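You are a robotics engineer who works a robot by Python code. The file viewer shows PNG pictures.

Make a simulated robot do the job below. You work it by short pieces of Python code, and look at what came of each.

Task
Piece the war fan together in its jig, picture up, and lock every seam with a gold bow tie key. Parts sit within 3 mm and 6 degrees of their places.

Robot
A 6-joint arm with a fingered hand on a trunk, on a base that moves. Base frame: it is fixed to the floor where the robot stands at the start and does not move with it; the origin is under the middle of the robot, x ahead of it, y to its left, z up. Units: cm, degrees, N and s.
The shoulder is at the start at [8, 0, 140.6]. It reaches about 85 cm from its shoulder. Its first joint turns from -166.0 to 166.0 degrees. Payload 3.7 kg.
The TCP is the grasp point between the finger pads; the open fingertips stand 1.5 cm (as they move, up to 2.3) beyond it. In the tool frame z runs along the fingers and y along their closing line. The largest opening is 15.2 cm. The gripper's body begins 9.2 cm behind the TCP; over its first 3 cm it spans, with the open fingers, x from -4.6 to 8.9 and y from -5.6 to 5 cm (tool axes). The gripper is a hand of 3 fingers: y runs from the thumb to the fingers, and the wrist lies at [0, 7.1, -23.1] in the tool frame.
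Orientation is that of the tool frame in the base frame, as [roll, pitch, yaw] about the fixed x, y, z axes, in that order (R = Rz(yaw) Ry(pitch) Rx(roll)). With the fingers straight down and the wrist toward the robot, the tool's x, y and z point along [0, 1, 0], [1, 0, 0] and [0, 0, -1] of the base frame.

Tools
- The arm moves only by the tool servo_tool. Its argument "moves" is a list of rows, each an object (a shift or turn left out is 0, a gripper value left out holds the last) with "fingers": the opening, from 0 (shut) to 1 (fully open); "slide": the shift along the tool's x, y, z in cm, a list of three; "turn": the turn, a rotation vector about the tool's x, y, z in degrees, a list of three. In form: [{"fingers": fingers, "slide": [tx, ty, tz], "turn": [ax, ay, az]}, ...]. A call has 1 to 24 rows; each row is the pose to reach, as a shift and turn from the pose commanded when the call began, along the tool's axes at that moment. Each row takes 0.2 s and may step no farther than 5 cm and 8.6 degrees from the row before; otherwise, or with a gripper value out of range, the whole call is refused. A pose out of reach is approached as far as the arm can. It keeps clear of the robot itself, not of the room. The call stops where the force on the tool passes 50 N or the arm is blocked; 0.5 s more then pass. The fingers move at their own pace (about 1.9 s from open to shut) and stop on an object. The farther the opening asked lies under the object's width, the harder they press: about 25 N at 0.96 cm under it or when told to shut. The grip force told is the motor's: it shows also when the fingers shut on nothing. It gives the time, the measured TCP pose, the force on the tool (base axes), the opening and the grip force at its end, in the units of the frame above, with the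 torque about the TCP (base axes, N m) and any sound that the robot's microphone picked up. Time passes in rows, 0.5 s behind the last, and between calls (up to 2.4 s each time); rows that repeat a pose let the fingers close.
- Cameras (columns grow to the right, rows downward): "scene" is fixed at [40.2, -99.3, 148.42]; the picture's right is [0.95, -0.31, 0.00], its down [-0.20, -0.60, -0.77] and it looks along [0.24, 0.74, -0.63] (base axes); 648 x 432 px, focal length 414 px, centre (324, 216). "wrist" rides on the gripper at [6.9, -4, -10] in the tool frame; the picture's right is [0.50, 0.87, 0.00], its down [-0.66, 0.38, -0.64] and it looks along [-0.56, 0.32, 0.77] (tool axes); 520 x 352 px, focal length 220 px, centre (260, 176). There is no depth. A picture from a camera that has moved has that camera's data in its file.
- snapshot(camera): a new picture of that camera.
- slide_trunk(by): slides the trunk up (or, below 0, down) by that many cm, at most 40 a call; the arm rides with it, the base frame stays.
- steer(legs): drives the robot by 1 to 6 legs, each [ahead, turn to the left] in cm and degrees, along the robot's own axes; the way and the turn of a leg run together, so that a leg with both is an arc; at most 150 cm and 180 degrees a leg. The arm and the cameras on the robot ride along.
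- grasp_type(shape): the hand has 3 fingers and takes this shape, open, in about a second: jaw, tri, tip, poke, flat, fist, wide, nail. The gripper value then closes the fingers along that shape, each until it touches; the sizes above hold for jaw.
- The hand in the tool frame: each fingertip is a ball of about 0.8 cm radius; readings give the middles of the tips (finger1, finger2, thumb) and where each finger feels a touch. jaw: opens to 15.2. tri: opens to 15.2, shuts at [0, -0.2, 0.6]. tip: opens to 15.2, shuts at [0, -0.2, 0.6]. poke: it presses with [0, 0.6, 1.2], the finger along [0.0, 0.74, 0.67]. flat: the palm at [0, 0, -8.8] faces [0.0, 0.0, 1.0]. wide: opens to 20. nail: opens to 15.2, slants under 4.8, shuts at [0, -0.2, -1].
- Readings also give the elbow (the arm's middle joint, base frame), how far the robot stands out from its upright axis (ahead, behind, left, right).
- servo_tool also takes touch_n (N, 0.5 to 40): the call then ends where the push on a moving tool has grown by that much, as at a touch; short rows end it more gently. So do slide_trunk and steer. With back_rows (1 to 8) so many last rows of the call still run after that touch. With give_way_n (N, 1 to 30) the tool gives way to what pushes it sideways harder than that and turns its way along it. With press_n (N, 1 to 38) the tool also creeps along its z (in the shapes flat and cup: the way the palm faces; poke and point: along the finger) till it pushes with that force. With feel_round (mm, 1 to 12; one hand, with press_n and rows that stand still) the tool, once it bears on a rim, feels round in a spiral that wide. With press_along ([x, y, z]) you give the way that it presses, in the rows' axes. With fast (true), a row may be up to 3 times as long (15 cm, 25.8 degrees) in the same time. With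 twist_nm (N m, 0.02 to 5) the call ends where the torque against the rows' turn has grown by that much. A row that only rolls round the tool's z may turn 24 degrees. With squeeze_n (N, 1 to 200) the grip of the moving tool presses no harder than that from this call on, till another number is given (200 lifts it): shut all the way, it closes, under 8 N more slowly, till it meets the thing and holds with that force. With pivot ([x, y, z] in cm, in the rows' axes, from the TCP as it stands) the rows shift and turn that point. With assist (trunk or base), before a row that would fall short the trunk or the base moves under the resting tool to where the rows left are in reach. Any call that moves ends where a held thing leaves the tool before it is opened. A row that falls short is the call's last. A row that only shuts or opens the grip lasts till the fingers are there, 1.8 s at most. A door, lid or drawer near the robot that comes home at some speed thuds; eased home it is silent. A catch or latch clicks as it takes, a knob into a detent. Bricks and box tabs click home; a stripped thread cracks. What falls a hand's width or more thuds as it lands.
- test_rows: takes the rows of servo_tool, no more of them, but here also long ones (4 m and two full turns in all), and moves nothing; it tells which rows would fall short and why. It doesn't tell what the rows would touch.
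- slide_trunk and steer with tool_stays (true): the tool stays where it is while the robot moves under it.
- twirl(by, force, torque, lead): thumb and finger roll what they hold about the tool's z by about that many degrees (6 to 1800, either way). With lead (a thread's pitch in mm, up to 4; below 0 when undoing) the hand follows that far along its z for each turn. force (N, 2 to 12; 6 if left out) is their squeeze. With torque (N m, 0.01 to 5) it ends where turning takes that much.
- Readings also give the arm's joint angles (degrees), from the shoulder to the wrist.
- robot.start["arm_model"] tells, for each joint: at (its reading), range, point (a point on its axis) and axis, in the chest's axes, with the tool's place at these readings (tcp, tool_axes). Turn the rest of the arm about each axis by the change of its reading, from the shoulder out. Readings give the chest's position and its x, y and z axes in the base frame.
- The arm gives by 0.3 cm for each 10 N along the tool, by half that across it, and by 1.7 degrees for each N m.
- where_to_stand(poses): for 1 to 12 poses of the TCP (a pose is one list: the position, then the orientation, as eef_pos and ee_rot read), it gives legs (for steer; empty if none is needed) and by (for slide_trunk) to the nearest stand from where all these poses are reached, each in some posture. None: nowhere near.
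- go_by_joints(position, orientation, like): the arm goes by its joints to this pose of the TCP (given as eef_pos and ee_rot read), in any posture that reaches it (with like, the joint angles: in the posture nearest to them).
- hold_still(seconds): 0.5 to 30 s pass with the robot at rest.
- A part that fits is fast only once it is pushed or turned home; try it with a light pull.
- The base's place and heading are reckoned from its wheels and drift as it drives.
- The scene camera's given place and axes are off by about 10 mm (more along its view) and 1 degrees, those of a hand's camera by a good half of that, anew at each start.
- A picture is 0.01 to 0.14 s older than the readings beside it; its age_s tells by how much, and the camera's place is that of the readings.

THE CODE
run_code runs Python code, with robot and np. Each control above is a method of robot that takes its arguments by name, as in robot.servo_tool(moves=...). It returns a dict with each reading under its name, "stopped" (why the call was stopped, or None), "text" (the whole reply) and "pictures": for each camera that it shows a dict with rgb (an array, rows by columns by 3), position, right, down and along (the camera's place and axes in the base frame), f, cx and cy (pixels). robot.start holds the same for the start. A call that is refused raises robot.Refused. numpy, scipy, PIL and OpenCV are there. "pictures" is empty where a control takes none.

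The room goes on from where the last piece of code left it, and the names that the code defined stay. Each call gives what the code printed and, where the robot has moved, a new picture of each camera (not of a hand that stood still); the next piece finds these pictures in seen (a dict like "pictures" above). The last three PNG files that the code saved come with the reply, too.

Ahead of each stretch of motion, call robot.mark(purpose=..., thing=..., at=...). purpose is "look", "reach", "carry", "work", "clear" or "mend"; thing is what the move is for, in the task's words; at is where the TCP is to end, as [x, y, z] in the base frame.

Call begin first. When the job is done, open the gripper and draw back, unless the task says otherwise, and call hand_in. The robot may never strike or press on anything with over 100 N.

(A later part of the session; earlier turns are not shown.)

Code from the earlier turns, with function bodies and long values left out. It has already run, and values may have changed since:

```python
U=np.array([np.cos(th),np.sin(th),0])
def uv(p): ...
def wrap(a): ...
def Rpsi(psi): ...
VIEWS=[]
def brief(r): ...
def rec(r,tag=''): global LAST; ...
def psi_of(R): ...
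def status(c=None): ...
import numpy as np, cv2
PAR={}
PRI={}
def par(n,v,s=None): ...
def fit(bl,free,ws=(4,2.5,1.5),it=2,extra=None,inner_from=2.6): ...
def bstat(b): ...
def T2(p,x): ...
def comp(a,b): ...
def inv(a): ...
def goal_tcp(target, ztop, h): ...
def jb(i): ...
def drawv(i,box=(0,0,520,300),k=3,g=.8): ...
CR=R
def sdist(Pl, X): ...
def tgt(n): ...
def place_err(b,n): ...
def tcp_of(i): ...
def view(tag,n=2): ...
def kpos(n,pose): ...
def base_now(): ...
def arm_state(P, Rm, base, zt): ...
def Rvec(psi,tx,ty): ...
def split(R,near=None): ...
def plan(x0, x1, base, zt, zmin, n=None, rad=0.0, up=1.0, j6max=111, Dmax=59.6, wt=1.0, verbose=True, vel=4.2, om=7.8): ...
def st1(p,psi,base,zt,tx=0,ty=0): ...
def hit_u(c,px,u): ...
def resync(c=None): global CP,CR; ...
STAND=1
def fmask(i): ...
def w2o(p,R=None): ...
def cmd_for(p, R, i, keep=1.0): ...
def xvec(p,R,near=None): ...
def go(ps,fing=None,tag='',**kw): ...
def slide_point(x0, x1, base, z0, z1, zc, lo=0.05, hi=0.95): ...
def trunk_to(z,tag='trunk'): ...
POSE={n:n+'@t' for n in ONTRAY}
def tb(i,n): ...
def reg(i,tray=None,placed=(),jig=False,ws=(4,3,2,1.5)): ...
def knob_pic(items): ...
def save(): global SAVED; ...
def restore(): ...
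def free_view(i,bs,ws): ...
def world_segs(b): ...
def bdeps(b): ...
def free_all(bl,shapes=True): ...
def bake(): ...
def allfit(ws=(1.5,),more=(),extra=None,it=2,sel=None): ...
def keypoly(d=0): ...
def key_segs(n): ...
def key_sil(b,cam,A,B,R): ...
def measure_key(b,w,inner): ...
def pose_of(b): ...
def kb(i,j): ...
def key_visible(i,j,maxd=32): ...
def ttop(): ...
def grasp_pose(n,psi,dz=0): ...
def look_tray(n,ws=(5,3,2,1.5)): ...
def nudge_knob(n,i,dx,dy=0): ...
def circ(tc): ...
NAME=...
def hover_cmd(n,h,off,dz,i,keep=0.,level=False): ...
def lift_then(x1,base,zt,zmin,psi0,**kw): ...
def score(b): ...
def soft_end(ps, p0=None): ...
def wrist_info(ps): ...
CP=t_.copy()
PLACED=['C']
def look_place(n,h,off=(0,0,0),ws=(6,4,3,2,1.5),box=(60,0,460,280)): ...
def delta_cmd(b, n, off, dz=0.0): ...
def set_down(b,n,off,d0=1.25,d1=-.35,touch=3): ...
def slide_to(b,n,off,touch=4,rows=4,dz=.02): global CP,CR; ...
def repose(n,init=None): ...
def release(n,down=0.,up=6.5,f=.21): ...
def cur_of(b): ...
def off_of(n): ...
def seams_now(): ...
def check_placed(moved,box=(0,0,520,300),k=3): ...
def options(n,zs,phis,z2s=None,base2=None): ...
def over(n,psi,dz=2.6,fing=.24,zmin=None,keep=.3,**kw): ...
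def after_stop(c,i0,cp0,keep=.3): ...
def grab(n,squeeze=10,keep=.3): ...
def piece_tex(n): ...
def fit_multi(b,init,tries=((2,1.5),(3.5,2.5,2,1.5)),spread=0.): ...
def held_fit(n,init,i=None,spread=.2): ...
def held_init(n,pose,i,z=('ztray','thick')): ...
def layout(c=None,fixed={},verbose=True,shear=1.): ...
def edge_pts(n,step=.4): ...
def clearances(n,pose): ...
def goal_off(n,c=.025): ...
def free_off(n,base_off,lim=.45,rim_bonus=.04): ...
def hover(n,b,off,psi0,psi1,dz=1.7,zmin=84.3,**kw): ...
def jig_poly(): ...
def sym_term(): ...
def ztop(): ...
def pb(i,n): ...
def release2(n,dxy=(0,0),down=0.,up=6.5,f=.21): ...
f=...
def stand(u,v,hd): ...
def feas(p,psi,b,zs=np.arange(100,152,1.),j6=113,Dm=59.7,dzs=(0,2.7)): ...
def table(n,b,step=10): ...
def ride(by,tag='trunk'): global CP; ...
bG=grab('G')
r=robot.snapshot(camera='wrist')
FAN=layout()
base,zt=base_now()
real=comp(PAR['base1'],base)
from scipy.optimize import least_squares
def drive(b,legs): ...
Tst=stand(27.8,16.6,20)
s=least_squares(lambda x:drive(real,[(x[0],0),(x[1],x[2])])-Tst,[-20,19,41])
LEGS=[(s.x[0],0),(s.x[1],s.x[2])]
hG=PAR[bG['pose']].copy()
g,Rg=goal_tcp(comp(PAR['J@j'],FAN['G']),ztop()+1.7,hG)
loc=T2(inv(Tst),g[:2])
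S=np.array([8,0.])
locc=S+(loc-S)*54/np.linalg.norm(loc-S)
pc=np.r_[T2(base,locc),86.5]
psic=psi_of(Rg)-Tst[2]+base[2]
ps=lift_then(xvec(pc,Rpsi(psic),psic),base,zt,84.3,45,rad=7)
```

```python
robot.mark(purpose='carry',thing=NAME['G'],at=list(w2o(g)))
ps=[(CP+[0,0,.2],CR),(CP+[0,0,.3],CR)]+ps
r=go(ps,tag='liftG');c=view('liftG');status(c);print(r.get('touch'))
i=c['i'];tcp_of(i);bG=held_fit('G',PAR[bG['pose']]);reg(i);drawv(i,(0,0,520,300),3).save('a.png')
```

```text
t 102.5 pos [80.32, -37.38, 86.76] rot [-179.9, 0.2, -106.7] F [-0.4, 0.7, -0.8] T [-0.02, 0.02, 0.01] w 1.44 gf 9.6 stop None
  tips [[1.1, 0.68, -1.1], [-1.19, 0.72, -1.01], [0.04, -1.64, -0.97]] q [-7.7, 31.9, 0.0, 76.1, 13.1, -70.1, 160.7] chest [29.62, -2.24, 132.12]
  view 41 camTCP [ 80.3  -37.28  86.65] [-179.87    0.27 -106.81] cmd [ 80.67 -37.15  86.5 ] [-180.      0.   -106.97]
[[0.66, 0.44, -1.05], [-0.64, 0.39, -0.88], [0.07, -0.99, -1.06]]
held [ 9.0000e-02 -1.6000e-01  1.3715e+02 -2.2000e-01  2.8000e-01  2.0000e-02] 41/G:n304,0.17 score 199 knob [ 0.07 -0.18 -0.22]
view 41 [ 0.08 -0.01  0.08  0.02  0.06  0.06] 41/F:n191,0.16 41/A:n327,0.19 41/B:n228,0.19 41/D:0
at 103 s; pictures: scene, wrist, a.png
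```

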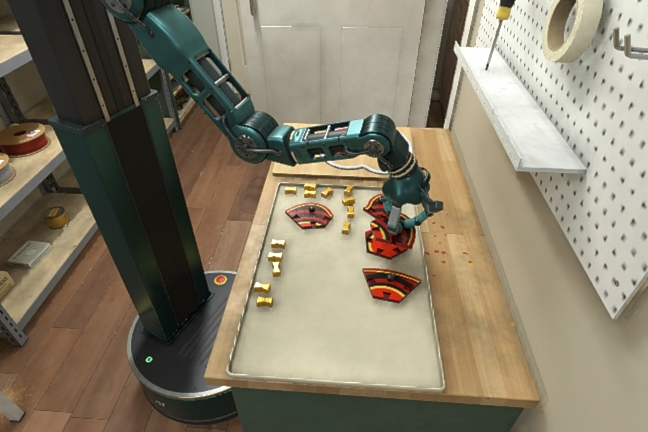

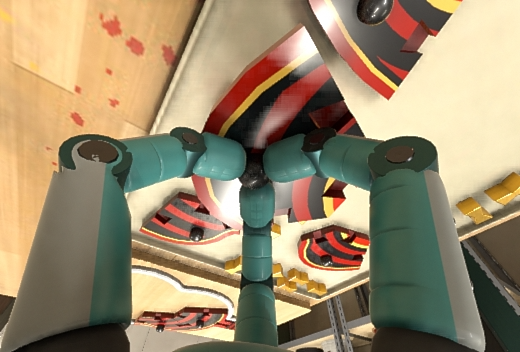

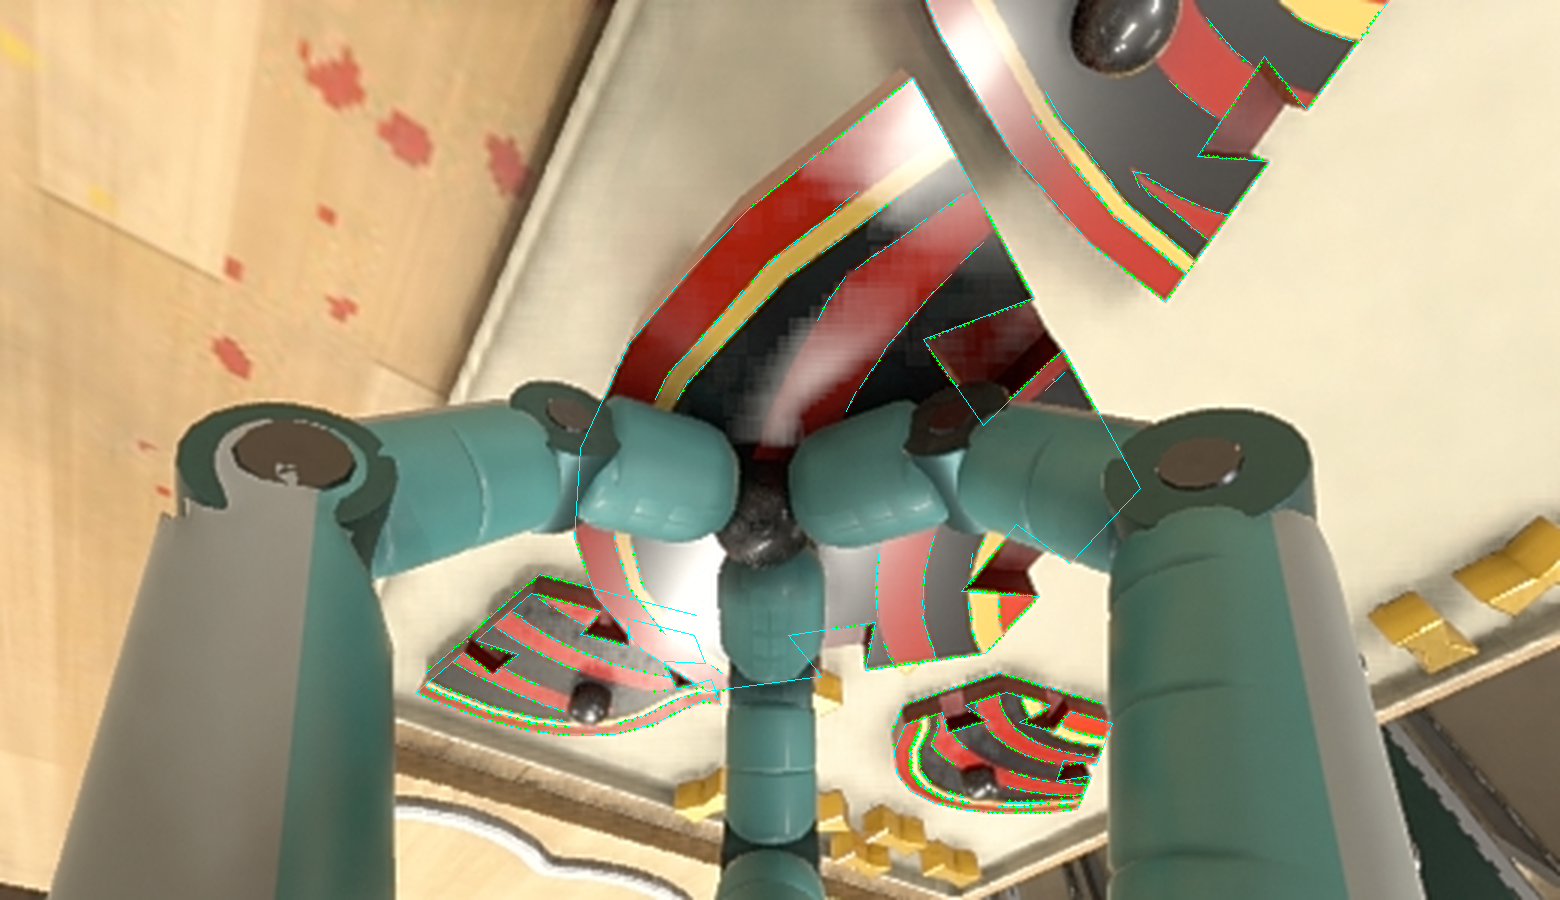

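```python
sc=seen['scene']
def hit0(c,px,z):
    d=np.array(c['along'])+np.array(c['right'])*(px[0]-c['cx'])/c['f']+np.array(c['down'])*(px[1]-c['cy'])/c['f'];p=np.array(c['position']);return p+d*(z-p[2])/d[2]
for px in ((28,345),(85,240),(15,415),(180,95),(260,158)): print(px,uv(hit0(sc,px,0)))
print([l for l in LAST['text'].split('\n') if 'stands' in l or 'ahead' in l])
from PIL import Image
Image.fromarray(sc['rgb'][100:432,0:300]).resize((900,996),Image.LANCZOS).save('a.png')
```

```text
(28, 345) [-53.4  12.2   0. ]
(85, 240) [-63.3  75.2   0. ]
(15, 415) [-40.1 -15.5   0. ]
(180, 95) [-78.3 263.5   0. ]
(260, 158) [ 12.9 164.1   0. ]
['stands out: [70.3, 26.8, 30.4, 30.4]']
at 103 s; pictures: a.png
```

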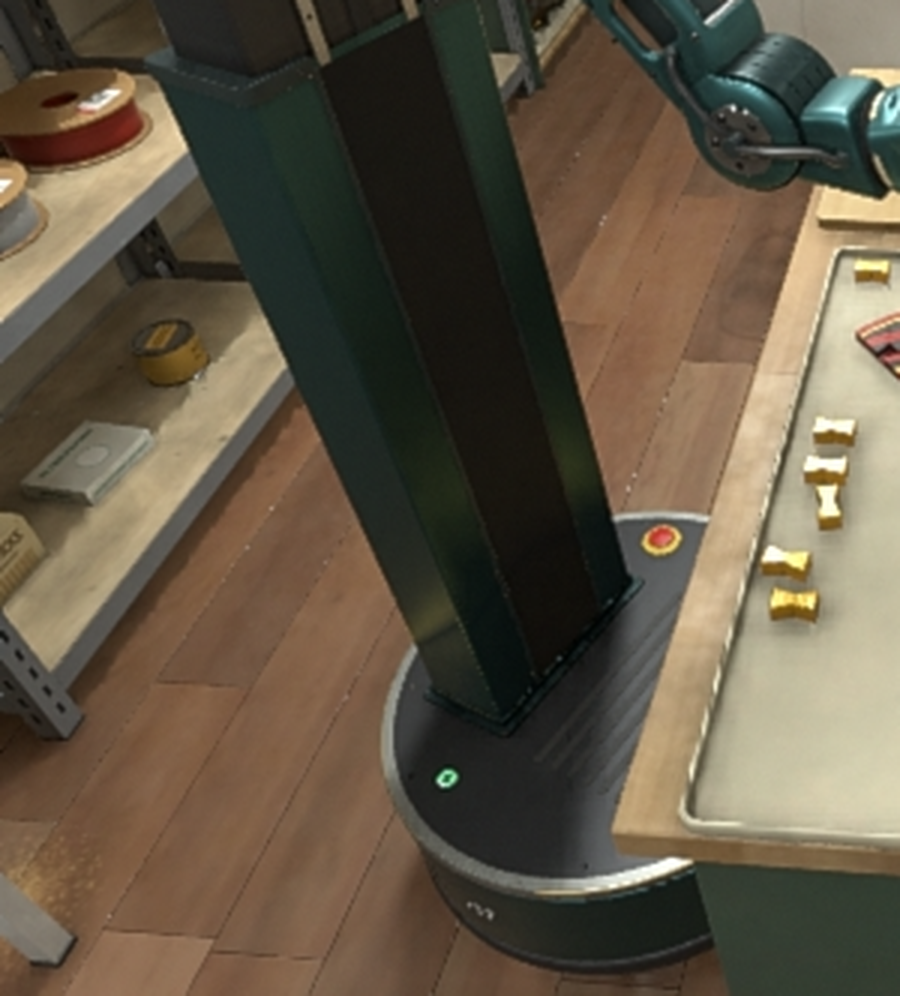

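```python
legs=[[round(float(a),1),round(float(b),1)] for a,b in LEGS];print(legs)
r=rec(robot.steer(legs=legs),'steer2');brief(r);print(r['stopped'])
STAND+=1;par('base%d'%STAND,PAR['base1'].copy(),[1,1,1.5]);c=view('stand2');resync(c);status(c)
b=base_now()[0];print(b,uv(np.r_[comp(PAR['base2'],b)[:2],0]),comp(PAR['base2'],b)[2]+22.5)
i=c['i'];tcp_of(i);bG=held_fit('G',PAR[bG['pose']]);bs=[jb(i)]+[pb(i,m) for m in PLACED]
drawv(i,(0,0,520,352),3).save('a.png')
```

```text
[[-23.1, 0.0], [21.3, 42.1]]
t 106.8 pos [92.45, 14.4, 86.76] rot [-180.0, 0.0, -64.3] F [-0.1, 0.5, -0.6] T [0.01, -0.01, 0.0] w 1.43 gf 10.0 stop None
  tips [[1.1, 0.68, -1.1], [-1.19, 0.72, -1.01], [-0.01, -1.6, -1.1]] q [-7.7, 31.8, 0.0, 76.4, 13.0, -70.3, 160.7] chest [31.45, 6.28, 132.22]
None
t 106.8 pos [92.45, 14.4, 86.76] rot [-180.0, 0.0, -64.3] F [-0.1, 0.5, -0.6] T [0.01, -0.01, 0.0] w 1.43 gf 10.0 stop None
  tips [[1.1, 0.68, -1.1], [-1.19, 0.72, -1.01], [-0.01, -1.6, -1.1]] q [-7.7, 31.8, 0.0, 76.4, 13.0, -70.3, 160.7] chest [31.45, 6.28, 132.22]
  view 42 camTCP [92.44 14.52 86.7 ] [ 1.7994e+02  1.6000e-01 -6.4380e+01] cmd [92.44 14.48 86.72] [ 1.7994e+02  1.6000e-01 -6.4380e+01]
[31.45  6.28 -1.2 ] [27.  16.8  0. ] 20.426453000320432
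held [ 1.0000e-01 -1.8000e-01  1.3729e+02 -2.2000e-01  8.7000e-01  3.1000e-01] 42/G:n334,0.14 score 224 knob [ 0.07 -0.2  -0.22]
at 107 s; pictures: scene, wrist, a.png
```

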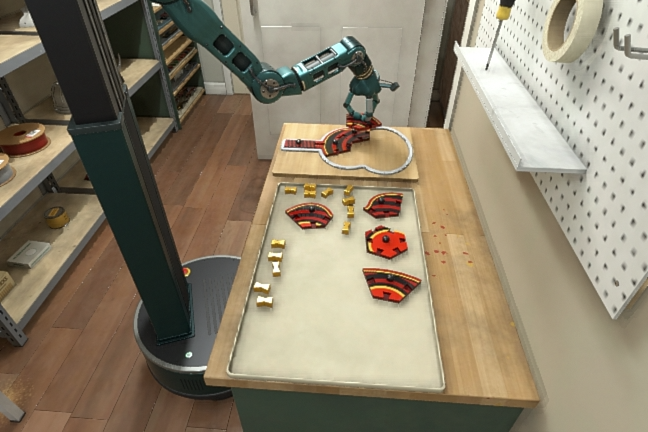

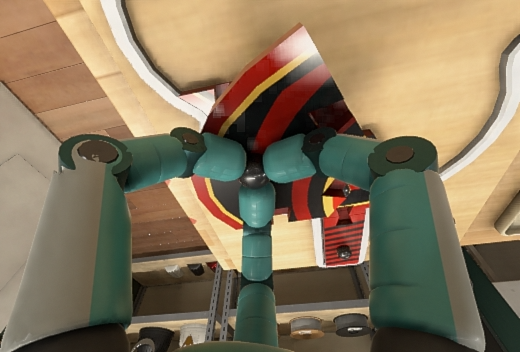

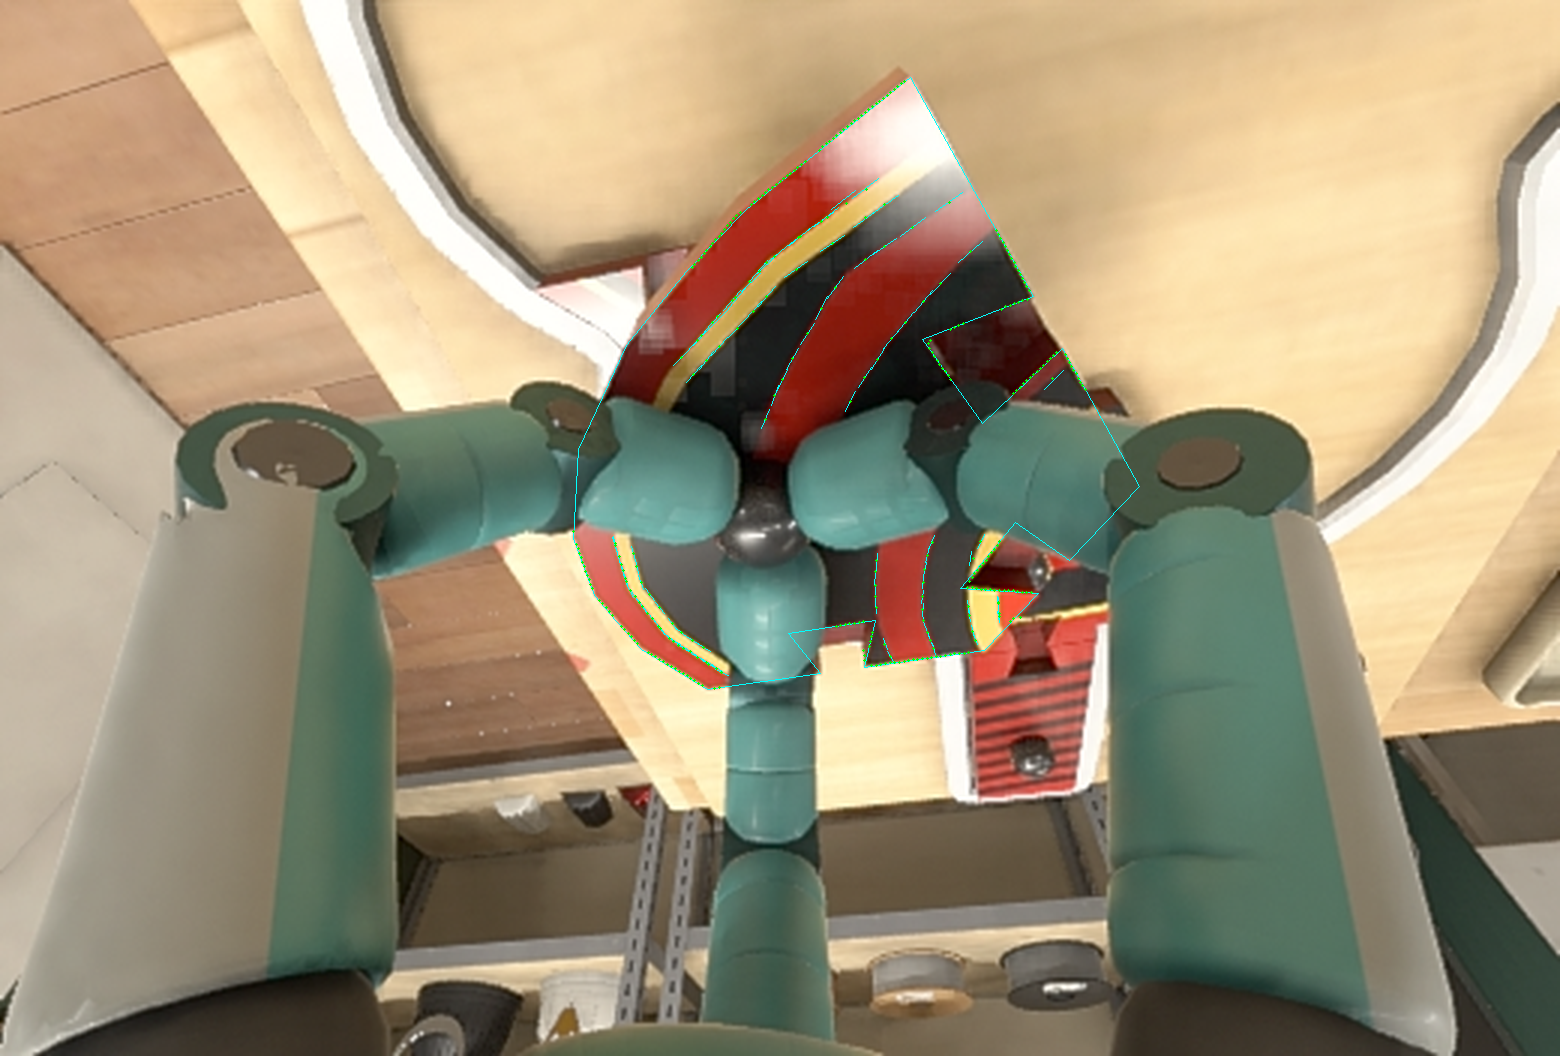

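```python
print(PRI['base2'])
sd=fit(bs[:1],['base2'],ws=(20,14,10,7,5,3,2));print(PAR['base2'],sd['base2'],bstat(bs[0]))
sd=fit(bs,['base2','v%d'%i],ws=(3,2,1.5));print(PAR['base2'],PAR['v%d'%i].round(2),[bstat(x) for x in bs])
b=base_now()[0];print(uv(np.r_[comp(PAR['base2'],b)[:2],0]),comp(PAR['base2'],b)[2]+22.5)
drawv(i,(0,0,520,352),3).save('a.png')
```

```text
(array([-0.14648072, -0.58765379, -0.873547  ]), array([1. , 1. , 1.5]))
[ 0.13217434 -0.39676624 -0.02700386] [0.02333133 0.01801058 0.04102058] 42/J:n222,0.45
[ 0.03465404 -0.27159917 -0.33018744] [ 0.    0.    0.05 -0.08 -0.06  0.  ] ['42/J:n223,0.14', '42/C:n165,0.10', '42/H:n33,0.64', '42/E:n6,0.17']
[26.9 17.4  0. ] 20.96981255745878
at 107 s; pictures: a.png
```

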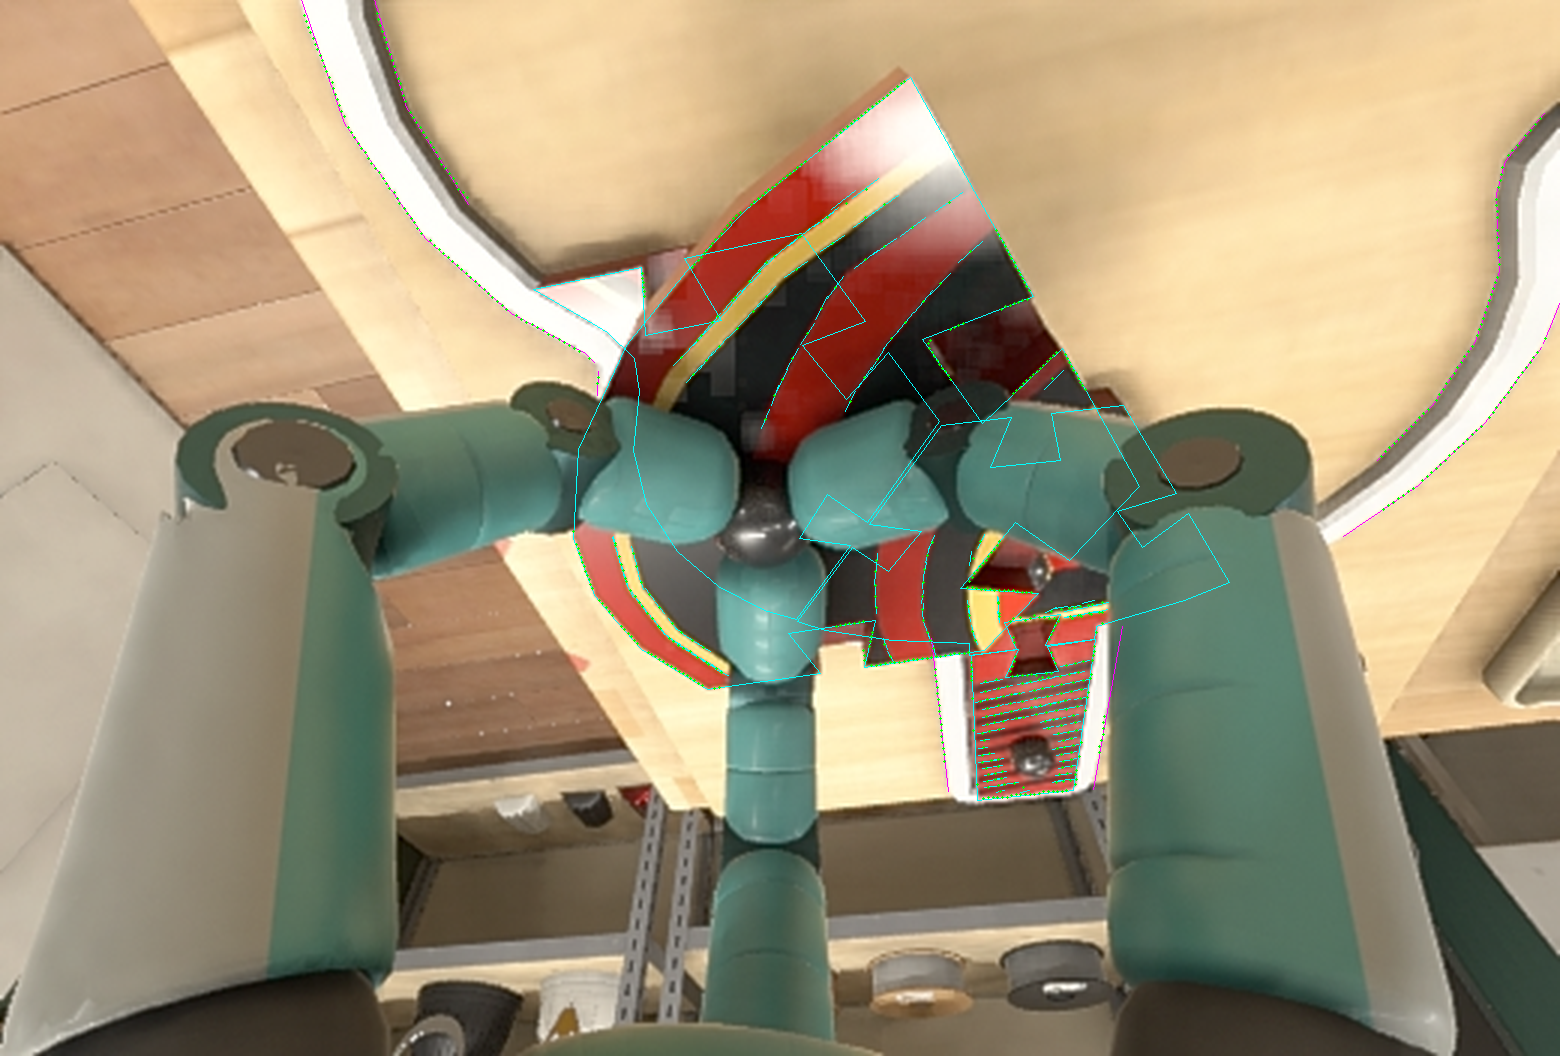

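```python
save();base,zt=base_now()
table('F',base,3)
k1=w2o([*kpos('F',POSE['F']),0])[:2];k2=w2o([*kpos('F',tgt('F')),0])[:2];S=T2(base,[8,0]);dl=wrap(tgt('F')[2]-PAR[POSE['F']][2]);d1=np.degrees(np.arctan2(*(k1-S)[::-1]))
for z in (104,106,108,110):
    for ph in (58,61,64): print(z,ph,st1([*k1,79.3],d1+ph,base,z),st1([*k1,82.1],d1+ph,base,z)[1],st1([*k2,80.5],d1+ph+dl,base,z),st1([*k2,82.4],d1+ph+dl,base,z)[1])
oG=goal_off('G');eG=free_off('G',oG)
(p1,R1),g=hover_cmd('G',PAR[bG['pose']],eG,1.7,42,keep=0)
for z in (104,106,108,110,115,120,125): print(z,st1(p1-[0,0,1.9],psi_of(R1),base,z),st1(CP,psi_of(CR),base,z))
```

```text
F dist 62.8 61.5 turn -81

104 58 [  59.3   89.7 -122.5   96.7] 92.0 [ 60.2  97.2 105.3 100. ] 98.4
104 61 [  59.7   90.  -119.    97.5] 92.2 [ 59.9  97.4 109.3  98.8] 98.7
104 64 [  60.    90.  -115.3   98.5] 92.2 [ 59.5  97.2 113.   97.8] 98.6
106 58 [  59.4   87.8 -121.1   97.8] 90.4 [ 60.3  95.4 103.8 101.1] 97.1
106 61 [  59.8   88.  -117.6   98.6] 90.7 [ 59.9  95.7 107.9  99.8] 97.3
106 64 [  60.1   88.  -113.8   99.7] 90.7 [ 59.6  95.5 111.6  98.8] 97.1
108 58 [  59.6   85.5 -119.5   99. ] 88.6 [ 60.4  93.  101.9 102.5] 95.3
108 61 [  59.9   85.7 -115.9  100. ] 88.8 [ 60.   93.6 106.2 101. ] 95.6
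108 64 [  60.3   85.4 -111.9  101.1] 88.8 [ 59.7  93.5 110.  100. ] 95.4
110 58 [  59.8   82.9 -117.7  100.5] 86.5 [ 60.6  89.8  99.2 104.4] 92.9
110 61 [  60.1   82.9 -113.8  101.6] 86.7 [ 60.2  91.  104.1 102.6] 93.4
110 64 [  60.5   82.2 -109.3  103.1] 86.5 [ 59.9  91.1 108.1 101.4] 93.4
gap,clear [0.113 0.1  ]
HC[ 0.04 -0.08 -0.11] HE[0.11 0.06 0.18] EG[ 0.07 -0.02 -0.28] GF[ 0.11  0.   -0.15] FA[0.11 0.01 0.43] AB[ 0.09 -0.01 -0.22] BH[0.11 0.02 0.17] HD[0.11 0.01 0.01] BD[ 0.14 -0.01  0.18] AD[ 0.13  0.   -0.17] FD[ 0.11 -0.    0.25] GD[ 0.12  0.01 -0.26] ED[ 0.22 -0.   -4.35]
goal G [0.06 0.03 0.01] {'rim': -0.09, 'E': 0.05}
entry [ 0.21 -0.35 -1.39] {'rim': 0.08, 'E': 0.13}
104 [  55.3   86.6 -165.4   91.3] [  47.3  111.1 -169.9   88.9]
106 [  55.3   84.4 -165.    92.2] [  47.1  109.1 -169.4   89.5]
108 [  55.5   82.  -164.5   93.2] [  47.   106.9 -168.9   90.1]
110 [  55.7   79.5 -163.9   94.3] [  46.9  104.6 -168.3   90.9]
115 [  56.5   72.3 -162.4   97.5] [  47.2   98.1 -166.9   93.1]
120 [  57.7   63.6 -160.4  101.6] [  48.    90.8 -165.3   95.9]
125 [  59.3   52.6 -157.2  106.8] [  49.3   82.8 -163.6   99.3]
at 107 s; pictures: none, as the robot has not moved
```

```python
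r=trunk_to(107);c=view('low');resync(c);status(c);print(LAST['elbow'],base_now())
i=c['i'];tcp_of(i);bG=look_place('G',PAR[bG['pose']],box=(0,0,520,300))
V=PAR['V_G'].reshape(-1,2);print(np.c_[T2(FAN['G']+oG,V),sdist(jig_poly(),T2(FAN['G']+oG,V))].round(2))
print(jig_poly().round(2))
```

```text
t 111.3 pos [92.45, 14.43, 86.79] rot [-180.0, 0.0, -64.3] F [-0.7, 0.1, -0.7] T [0.01, 0.01, -0.01] w 1.45 gf 9.8 stop None
  tips [[1.1, 0.68, -1.1], [-1.29, 0.73, -1.09], [-0.01, -1.6, -1.1]] q [-7.8, 54.3, 0.0, 92.7, 12.8, -108.3, 169.2] chest [31.4, 6.28, 106.79]
  view 43 camTCP [92.45 14.55 86.73] [ 1.7994e+02  1.5000e-01 -6.4380e+01] cmd [92.45 14.51 86.75] [ 1.7994e+02  1.5000e-01 -6.4380e+01]
[68.67, 9.53, 89.86] (array([31.4 ,  6.28, -1.2 ]), 106.79)
held [ 1.0000e-01 -1.9000e-01  1.3743e+02 -2.4000e-01  5.8000e-01 -1.2000e-01] 43/G:n313,0.15 score 218 knob [ 0.07 -0.21 -0.24]
view [-0.    0.01  0.07 -0.09 -0.04  0.01] [0.016 0.018 0.015 0.058 0.048 0.044] ['43/J:n224,0.15', '43/C:n151,0.09', '43/H:n31,0.62', '43/E:n6,0.08']
  err in jig frame [-8.3  -2.38  1.9 ] height 6.23 tilt [-0.39 -0.38]
[[ 2.765e+01  5.590e+00  5.420e+00]
 [ 3.185e+01  2.600e+00  7.920e+00]
 [ 3.917e+01  5.990e+00  3.000e-02]
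 [ 3.821e+01  8.340e+00  4.000e-02]
 [ 3.762e+01  9.420e+00  1.000e-02]
 [ 3.676e+01  1.070e+01  0.000e+00]
 [ 3.514e+01  1.228e+01 -9.000e-02]
 [ 3.323e+01  1.330e+01 -0.000e+00]
 [ 3.163e+01  1.357e+01  9.000e-02]
 [ 3.072e+01  1.345e+01  7.000e-02]
 [ 2.967e+01  1.328e+01  7.000e-02]
 [ 2.779e+01  1.229e+01  6.000e-02]]
[[ -0.12  -2.36]
 [ 12.03  -2.37]
 [ 12.76  -5.19]
 [ 13.77  -7.35]
 [ 15.19  -9.27]
 [ 16.84 -10.66]
 [ 18.67 -11.53]
 [ 20.62 -11.86]
 [ 22.61 -11.58]
 [ 23.91 -10.99]
 [ 24.68 -10.65]
 [ 25.39 -10.52]
 [ 25.79 -10.67]
 [ 26.27 -10.91]
 [ 27.74 -12.36]
 [ 29.6  -13.34]
 [ 31.69 -13.66]
 [ 33.95 -13.1 ]
 [ 36.53 -11.05]
 [ 38.12  -8.64]
 [ 39.21  -5.95]
 [ 39.82  -3.2 ]
 [ 40.06  -0.98]
 [ 40.06   0.98]
 [ 39.82   3.21]
 [ 39.21   5.96]
 [ 38.11   8.69]
 [ 36.52  11.07]
 [ 33.93  13.12]
 [ 31.7   13.67]
 [ 29.6   13.33]
 [ 27.77  12.36]
 [ 26.3   10.91]
 [ 25.8   10.67]
 [ 25.36  10.53]
 [ 24.73  10.64]
 [ 23.92  11.02]
 [ 22.7   11.57]
 [ 20.79  11.85]
 [ 18.67  11.52]
 [ 16.8   10.64]
 [ 15.25   9.32]
 [ 13.82   7.4 ]
 [ 12.73   5.09]
 [ 12.02   2.35]
 [ -0.13   2.34]]
at 111 s; pictures: scene, wrist, a.png
```

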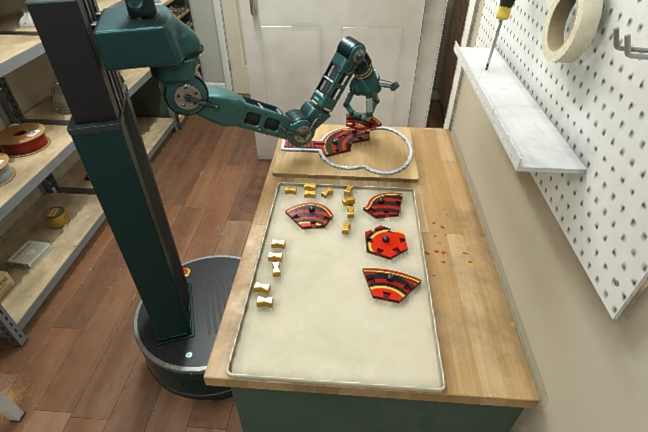

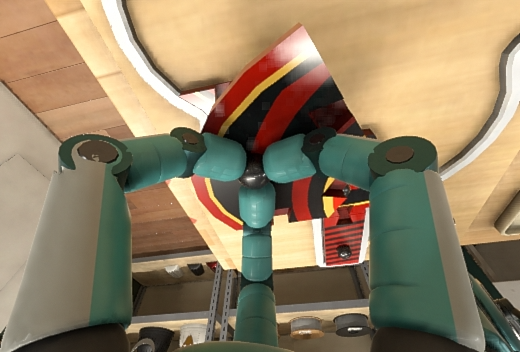

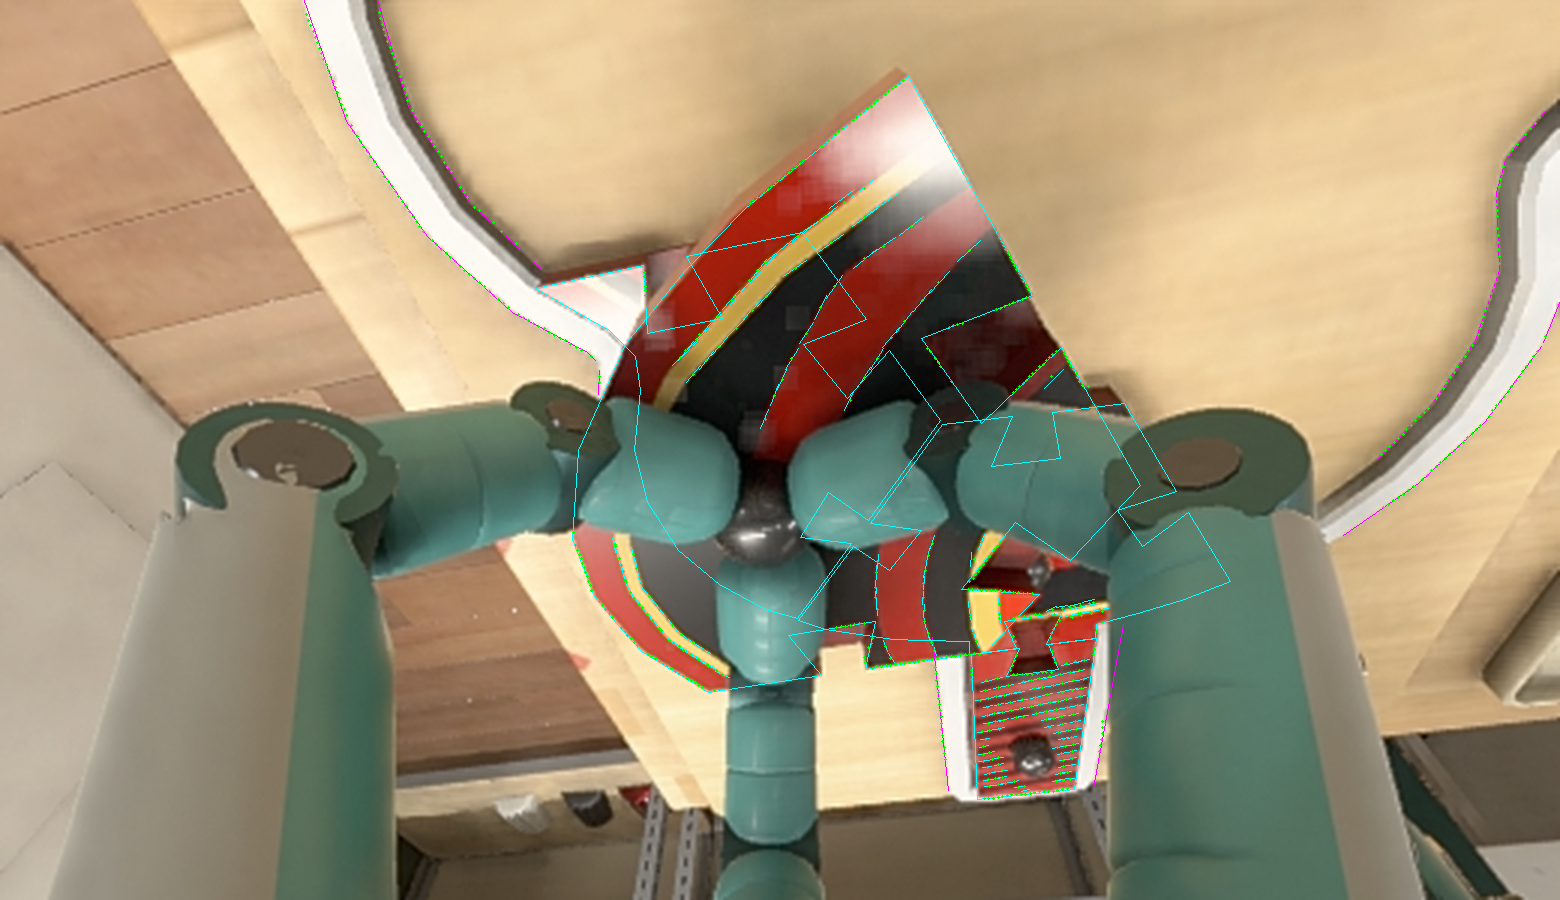

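```python
save();V=PAR['V_G'].reshape(-1,2).copy();P_=FAN['G']+oG
for k,q in ((5,(36.48,11.04)),(6,(33.91,13.07)),(7,(32.8,13.33))): V[k]=T2(inv(P_),np.array(q))
PAR['V_G']=V.ravel();PRI['V_G']=(V.ravel().copy(),PRI['V_G'][1])
allfit();FAN=layout();oG=goal_off('G');eG=free_off('G',oG)
V=PAR['V_G'].reshape(-1,2);print(np.c_[T2(FAN['G']+oG,V),sdist(jig_poly(),T2(FAN['G']+oG,V))].round(2))
drawv(38,(150,0,400,250),4).save('a.png')
```

```text
gap,clear [0.059 0.089]
gap,clear [0.111 0.1  ]
HC[ 0.04 -0.08 -0.11] HE[0.11 0.06 0.18] EG[ 0.07 -0.02 -0.3 ] GF[ 0.11  0.   -0.08] FA[0.11 0.01 0.39] AB[ 0.09 -0.01 -0.24] BH[0.1  0.02 0.16] HD[0.11 0.01 0.01] BD[ 0.13 -0.01  0.19] AD[ 0.13  0.   -0.18] FD[ 0.11 -0.    0.22] GD[ 0.11  0.01 -0.13] ED[ 0.22 -0.   -4.35]
goal G [0.05 0.03 0.  ] {'rim': 0.0, 'E': 0.06}
entry [ 0.21 -0.33 -1.65] {'rim': 0.09, 'E': 0.13}
[[2.765e+01 5.580e+00 5.410e+00]
 [3.182e+01 2.600e+00 7.930e+00]
 [3.917e+01 6.000e+00 2.000e-02]
 [3.818e+01 8.400e+00 3.000e-02]
 [3.760e+01 9.440e+00 0.000e+00]
 [3.651e+01 1.101e+01 3.000e-02]
 [3.398e+01 1.304e+01 6.000e-02]
 [3.291e+01 1.337e+01 2.000e-02]
 [3.160e+01 1.358e+01 6.000e-02]
 [3.071e+01 1.345e+01 5.000e-02]
 [2.967e+01 1.328e+01 6.000e-02]
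 [2.779e+01 1.229e+01 6.000e-02]]
at 111 s; pictures: a.png
```

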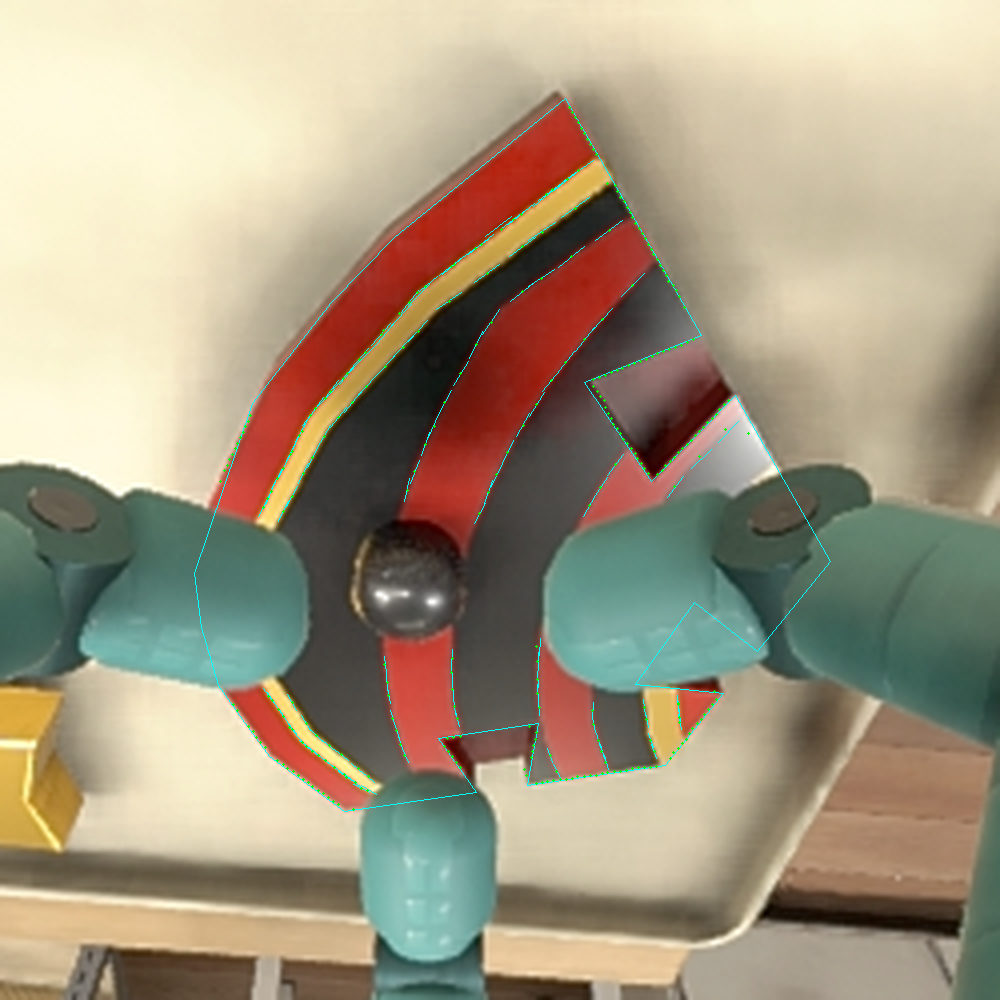

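```python
save();eG=free_off('G',oG,lim=.7)
bG=hover('G',bG,eG,25.6,24,zmin=84.0,up=.2)
```

```text
entry [ 0.29 -0.54 -2.5 ] {'rim': 0.13, 'E': 0.16}
plan n3 step3.6/1.6 Dmax55.3 j6max108 j7 -169..-166 elbow90 tilt0 z82.3-86.8
Traceback (most recent call last):
  File "code93", line 3, in <module>
    bG=hover('G',bG,eG,25.6,24,zmin=84.0,up=.2)
  File "code69", line 14, in hover
    ps,X=plan(xvec(CP,CR,psi0),xvec(p1,R1,psi1),base,zt,zmin,rad=7,**kw);ps=soft_end(ps);wrist_info(ps)
                                                                                         ~~~~~~~~~~^^^^
  File "code59", line 8, in wrist_info
    W_=np.array([uv(p+R@WR) for p,R in ps]);k=W_[:,0].argmax();print('wrist farthest',W_[k],'tcp u max',max(uv(p)[0] for p,R in ps))
                 ~~^^^^^^^^
  File "code5", line 3, in uv
    def uv(p): return np.round([p[0]*U[0]+p[1]*U[1],p[0]*V[0]+p[1]*V[1],p[2]],1)
                      ~~~~~~~~^^^^^^^^^^^^^^^^^^^^^^^^^^^^^^^^^^^^^^^^^^^^^^^^^^
ValueError: setting an array element with a sequence. The requested array has an inhomogeneous shape after 1 dimensions. The detected shape was (3,) + inhomogeneous part.
at 111 s; pictures: none, as the robot has not moved
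```

```python
V=np.array([-U[1],U[0]]);print(U,V,uv([100,0,0]))
import dis,types
def gl(co):
    o={x.argval for x in dis.get_instructions(co) if x.opname=='LOAD_GLOBAL'}
    for k in co.co_consts:
        if isinstance(k,types.CodeType): o|=gl(k)
    return o
USED={}
for k_,v_ in list(globals().items()):
    if isinstance(v_,types.FunctionType) and v_.__globals__ is globals():
        for x in gl(v_.__code__):
            if x in globals() and not callable(globals()[x]) and not isinstance(globals()[x],types.ModuleType): USED.setdefault(x,[]).append(k_)
print({k:v[:4] for k,v in USED.items()})
print(type(f))
```

```text
[ 0.92387953 -0.38268343  0.        ] [0.38268343 0.92387953] [92.4 38.3  0. ]
{'U': ['uv', 'to_uv'], 'V': ['uv', 'to_uv'], 'AX': ['fk', 'ik', 'marg'], 'TCP0': ['fk'], 'RT0': ['fk', 'ik', 'marg'], 'Q0': ['fk', 'ik'], 'PT': ['fk', 'ik', 'marg'], 'E1': ['ik'], 'WR': ['ik', 'marg', 'arm_state', 'wrist_info'], 'E2': ['ik'], 'AZ0': ['ik'], 'L2': ['ik', 'marg', 'arm_state'], 'L1': ['ik', 'marg', 'arm_state'], 'robot': ['snap', 'run', 'trunk_to', 'grab'], 'PL': ['best', 'assemble', 'best2', 'setPL'], 'LOG': ['rec', 'run', '_view', 'trunk_to'], 'STAND': ['view', 'w2o', 'free_all', 'over'], 'RM0': ['tcp_from_cam', 'toolcam', 'camof'], 'PM0': ['tcp_from_cam', 'toolcam', 'camof'], 'CR': ['rows_for', 'run', 'line', 'status'], 'CP': ['rows_for', 'run', 'line', 'status'], 'OKTXT': ['run'], 'LAST': ['status', 'base_now', 'resync', 'trunk_to'], 'MOUNT': ['cal', 'toolcam'], 'knobs': ['res'], 'K': ['res'], 'VIEWS': ['res', 'tcp_of', 'camof', 'fmask'], 'tops': ['res'], 'PRI': ['par', 'solve', 'save', 'restore'], 'PAR': ['par', 'tcp_of', 'camof', 'sockets'], 'VSIG': ['tcp_of'], 'SA': ['camof'], 'OBJ': ['sockets', 'elen', 'measure0', 'segs0'], 'TEX': ['segs', 'make_tex', 'retex',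 'save'], 'FLIP': ['pose_of', 'goal_tcp', '_held_init'], 'BT': ['bres'], 'SIG': ['solve'], 'SU': ['spx'], 'P': ['rs'], 'sp': ['rs'], 'zt': ['rs'], 'POSE': ['tb', 'grasp_pose', 'look_tray', 'nudge_knob'], 'BLK': ['tb', 'allfit', 'hb', 'others'], 'SEAMS': ['assemble', 'layout', 'seams_now'], 'NAMES': ['assemble', 'layout', 'setPL', 'bake'], 'EXTRA': ['allfit'], 'bl_': ['lean_term'], 'KPOSE': ['kb', 'key_visible'], 'FAN': ['layout', 'tgt', 'place_err', 'save'], 'PLACED': ['look_place', 'check_placed', 'seams_now', 'clearances'], 'JPOSE': ['pb', 'check_placed', 'repose', 'off_of'], 'A7': ['arm_state'], 'ONTRAY': ['reg', 'look_tray', 'grab'], 'SAVED': ['restore'], 'shape': ['free_all'], 'zk': ['key_visible'], 'GRIP': ['grasp_pose'], 'NAME': ['grab', 'slide_to', 'release', 'release2'], 'NJ': ['repose']}
<class 'function'>
at 111 s; pictures: none, as the robot has not moved
```

```python
V=np.array([-U[1],U[0],0.])
bG=hover('G',bG,eG,25.6,24,zmin=84.0,up=.2)
```

```text
plan n3 step3.6/1.6 Dmax55.3 j6max108 j7 -169..-166 elbow90 tilt0 z82.3-86.8
wrist farthest [ 83.3  45.8 105.3] tcp u max 88.4
t 112.6 pos [100.94, 12.73, 82.15] rot [-179.8, 0.0, -68.7] F [-0.7, 0.0, -0.9] T [0.01, 0.0, -0.02] w 1.44 gf 10.0 stop None
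  tips [[1.1, 0.68, -1.1], [-1.29, 0.73, -1.09], [-0.04, -1.5, -0.96]] q [-5.6, 61.1, 0.0, 63.4, 10.9, -85.7, 166.1] chest [31.41, 6.28, 106.79]
  view 44 camTCP [101.09  12.97  82.17] [180.     0.21 -68.72] cmd [101.09  13.    82.26] [-1.7999e+02  2.0000e-02 -6.8690e+01]
[[0.67, 0.38, -1.05], [-0.62, 0.42, -0.85], [0.01, -1.01, -0.94]]
held [ 1.1000e-01 -1.8000e-01  1.3749e+02 -2.3000e-01  1.6000e-01 -2.0000e-02] 44/G:n312,0.14 score 209 knob [ 0.08 -0.2  -0.23]
view [-0.1   0.02  0.05 -0.03  0.04 -0.06] [0.007 0.019 0.02  0.046 0.057 0.061] ['44/J:n130,0.30', '44/C:n4,0.06', '44/H:n127,0.32', '44/E:n196,0.23']
  err in jig frame [ 0.2  -0.62 -2.49] height 1.64 tilt [-0.02 -0.24]
at 113 s; pictures: scene, wrist, a.png
```

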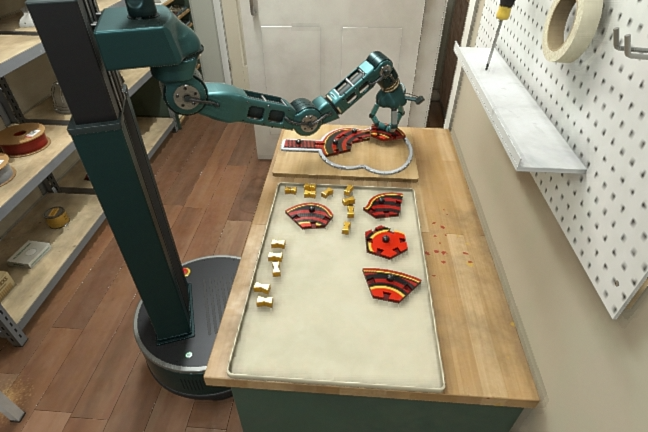

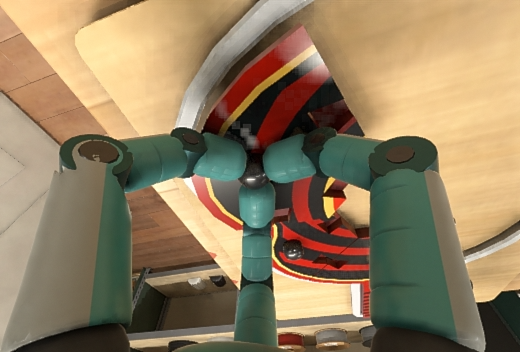

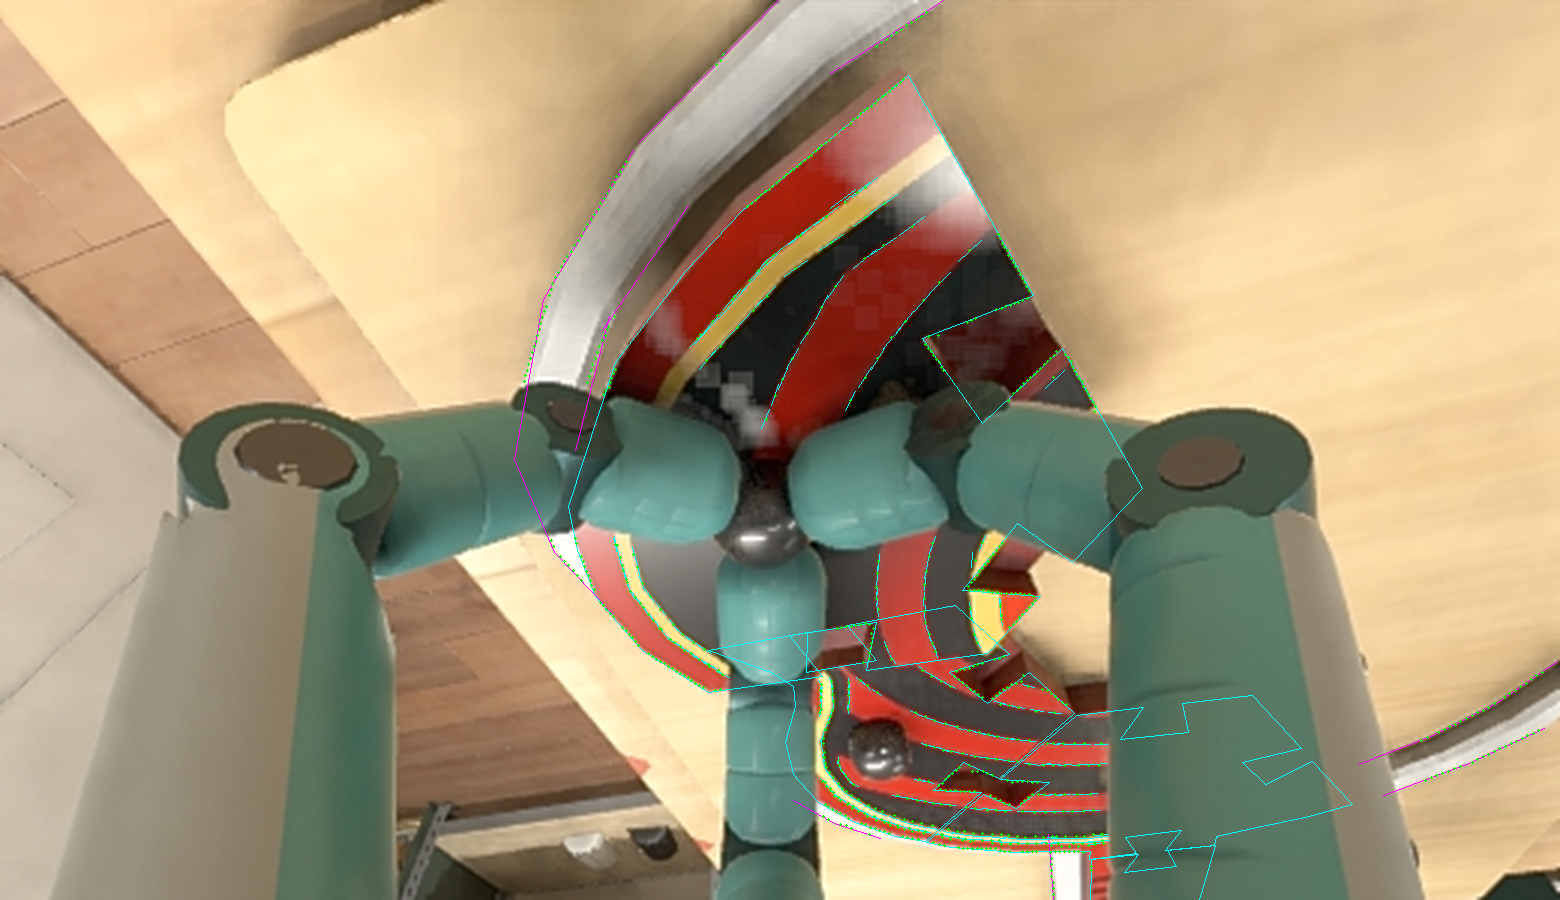

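```python
allfit();FAN=layout();oG=goal_off('G');eG=free_off('G',oG,lim=.7);place_err(bG,'G')
bG=set_down(bG,'G',eG)
```

```text
gap,clear [0.062 0.088]
gap,clear [0.113 0.1  ]
HC[ 0.04 -0.08 -0.11] HE[0.11 0.06 0.18] EG[ 0.08 -0.03 -0.29] GF[ 0.11  0.01 -0.1 ] FA[0.11 0.01 0.37] AB[ 0.09 -0.01 -0.24] BH[0.1  0.02 0.14] HD[0.11 0.01 0.03] BD[ 0.13 -0.01  0.19] AD[ 0.13  0.   -0.17] FD[ 0.11 -0.    0.22] GD[ 0.11  0.01 -0.06] ED[ 0.22 -0.01 -4.35]
goal G [0.05 0.03 0.01] {'rim': 0.02, 'E': 0.06}
entry [ 0.32 -0.49 -3.11] {'rim': 0.12, 'E': 0.16}
  err in jig frame [ 0.21 -0.63 -2.51] height 1.66 tilt [-0.03 -0.24]
STOPPED stopped in row 10: the force on the tool changed by as much as was asked; the commanded pose now lies on the row's line, as far along as the tool got
t 115.3 pos [101.25, 12.99, 80.56] rot [-179.8, 0.0, -69.2] F [-0.9, -0.2, 1.0] T [-0.02, -0.02, -0.03] w 1.44 gf 10.0 stop stopped in row 10: the force on the tool changed by as much as was asked; the commanded pose now lies on the row's line, as far along as the tool got
  tips [[1.1, 0.68, -1.1], [-1.34, 0.65, -1.07], [0.08, -1.54, -1.08]] q [-5.9, 59.9, 0.0, 61.9, 10.5, -82.9, 166.2] chest [31.38, 6.27, 106.79]
  view 45 camTCP [101.39  13.05  80.51] [-1.7988e+02 -2.0000e-02 -6.9340e+01] cmd [101.24  13.1   80.54] [-1.7999e+02  2.0000e-02 -6.9290e+01]
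[[0.72, 0.33, -0.94], [-0.65, 0.44, -0.9], [0.03, -0.96, -1.03]]
held [ 1.1000e-01 -1.5000e-01  1.3713e+02 -2.4000e-01 -1.4000e-01  1.0000e-01] 45/G:n317,0.19 score 203 knob [ 0.08 -0.17 -0.24]
view [-0.08  0.1   0.05  0.1  -0.03  0.03] [0.006 0.016 0.016 0.044 0.046 0.056] ['45/J:n142,0.13', '45/C:0', '45/H:n108,0.32', '45/E:n258,0.26']
  err in jig frame [ 0.38 -0.38 -3.42] height -0.01 tilt [-0.05  0.02]
at 115 s; pictures: scene, wrist, a.png
```

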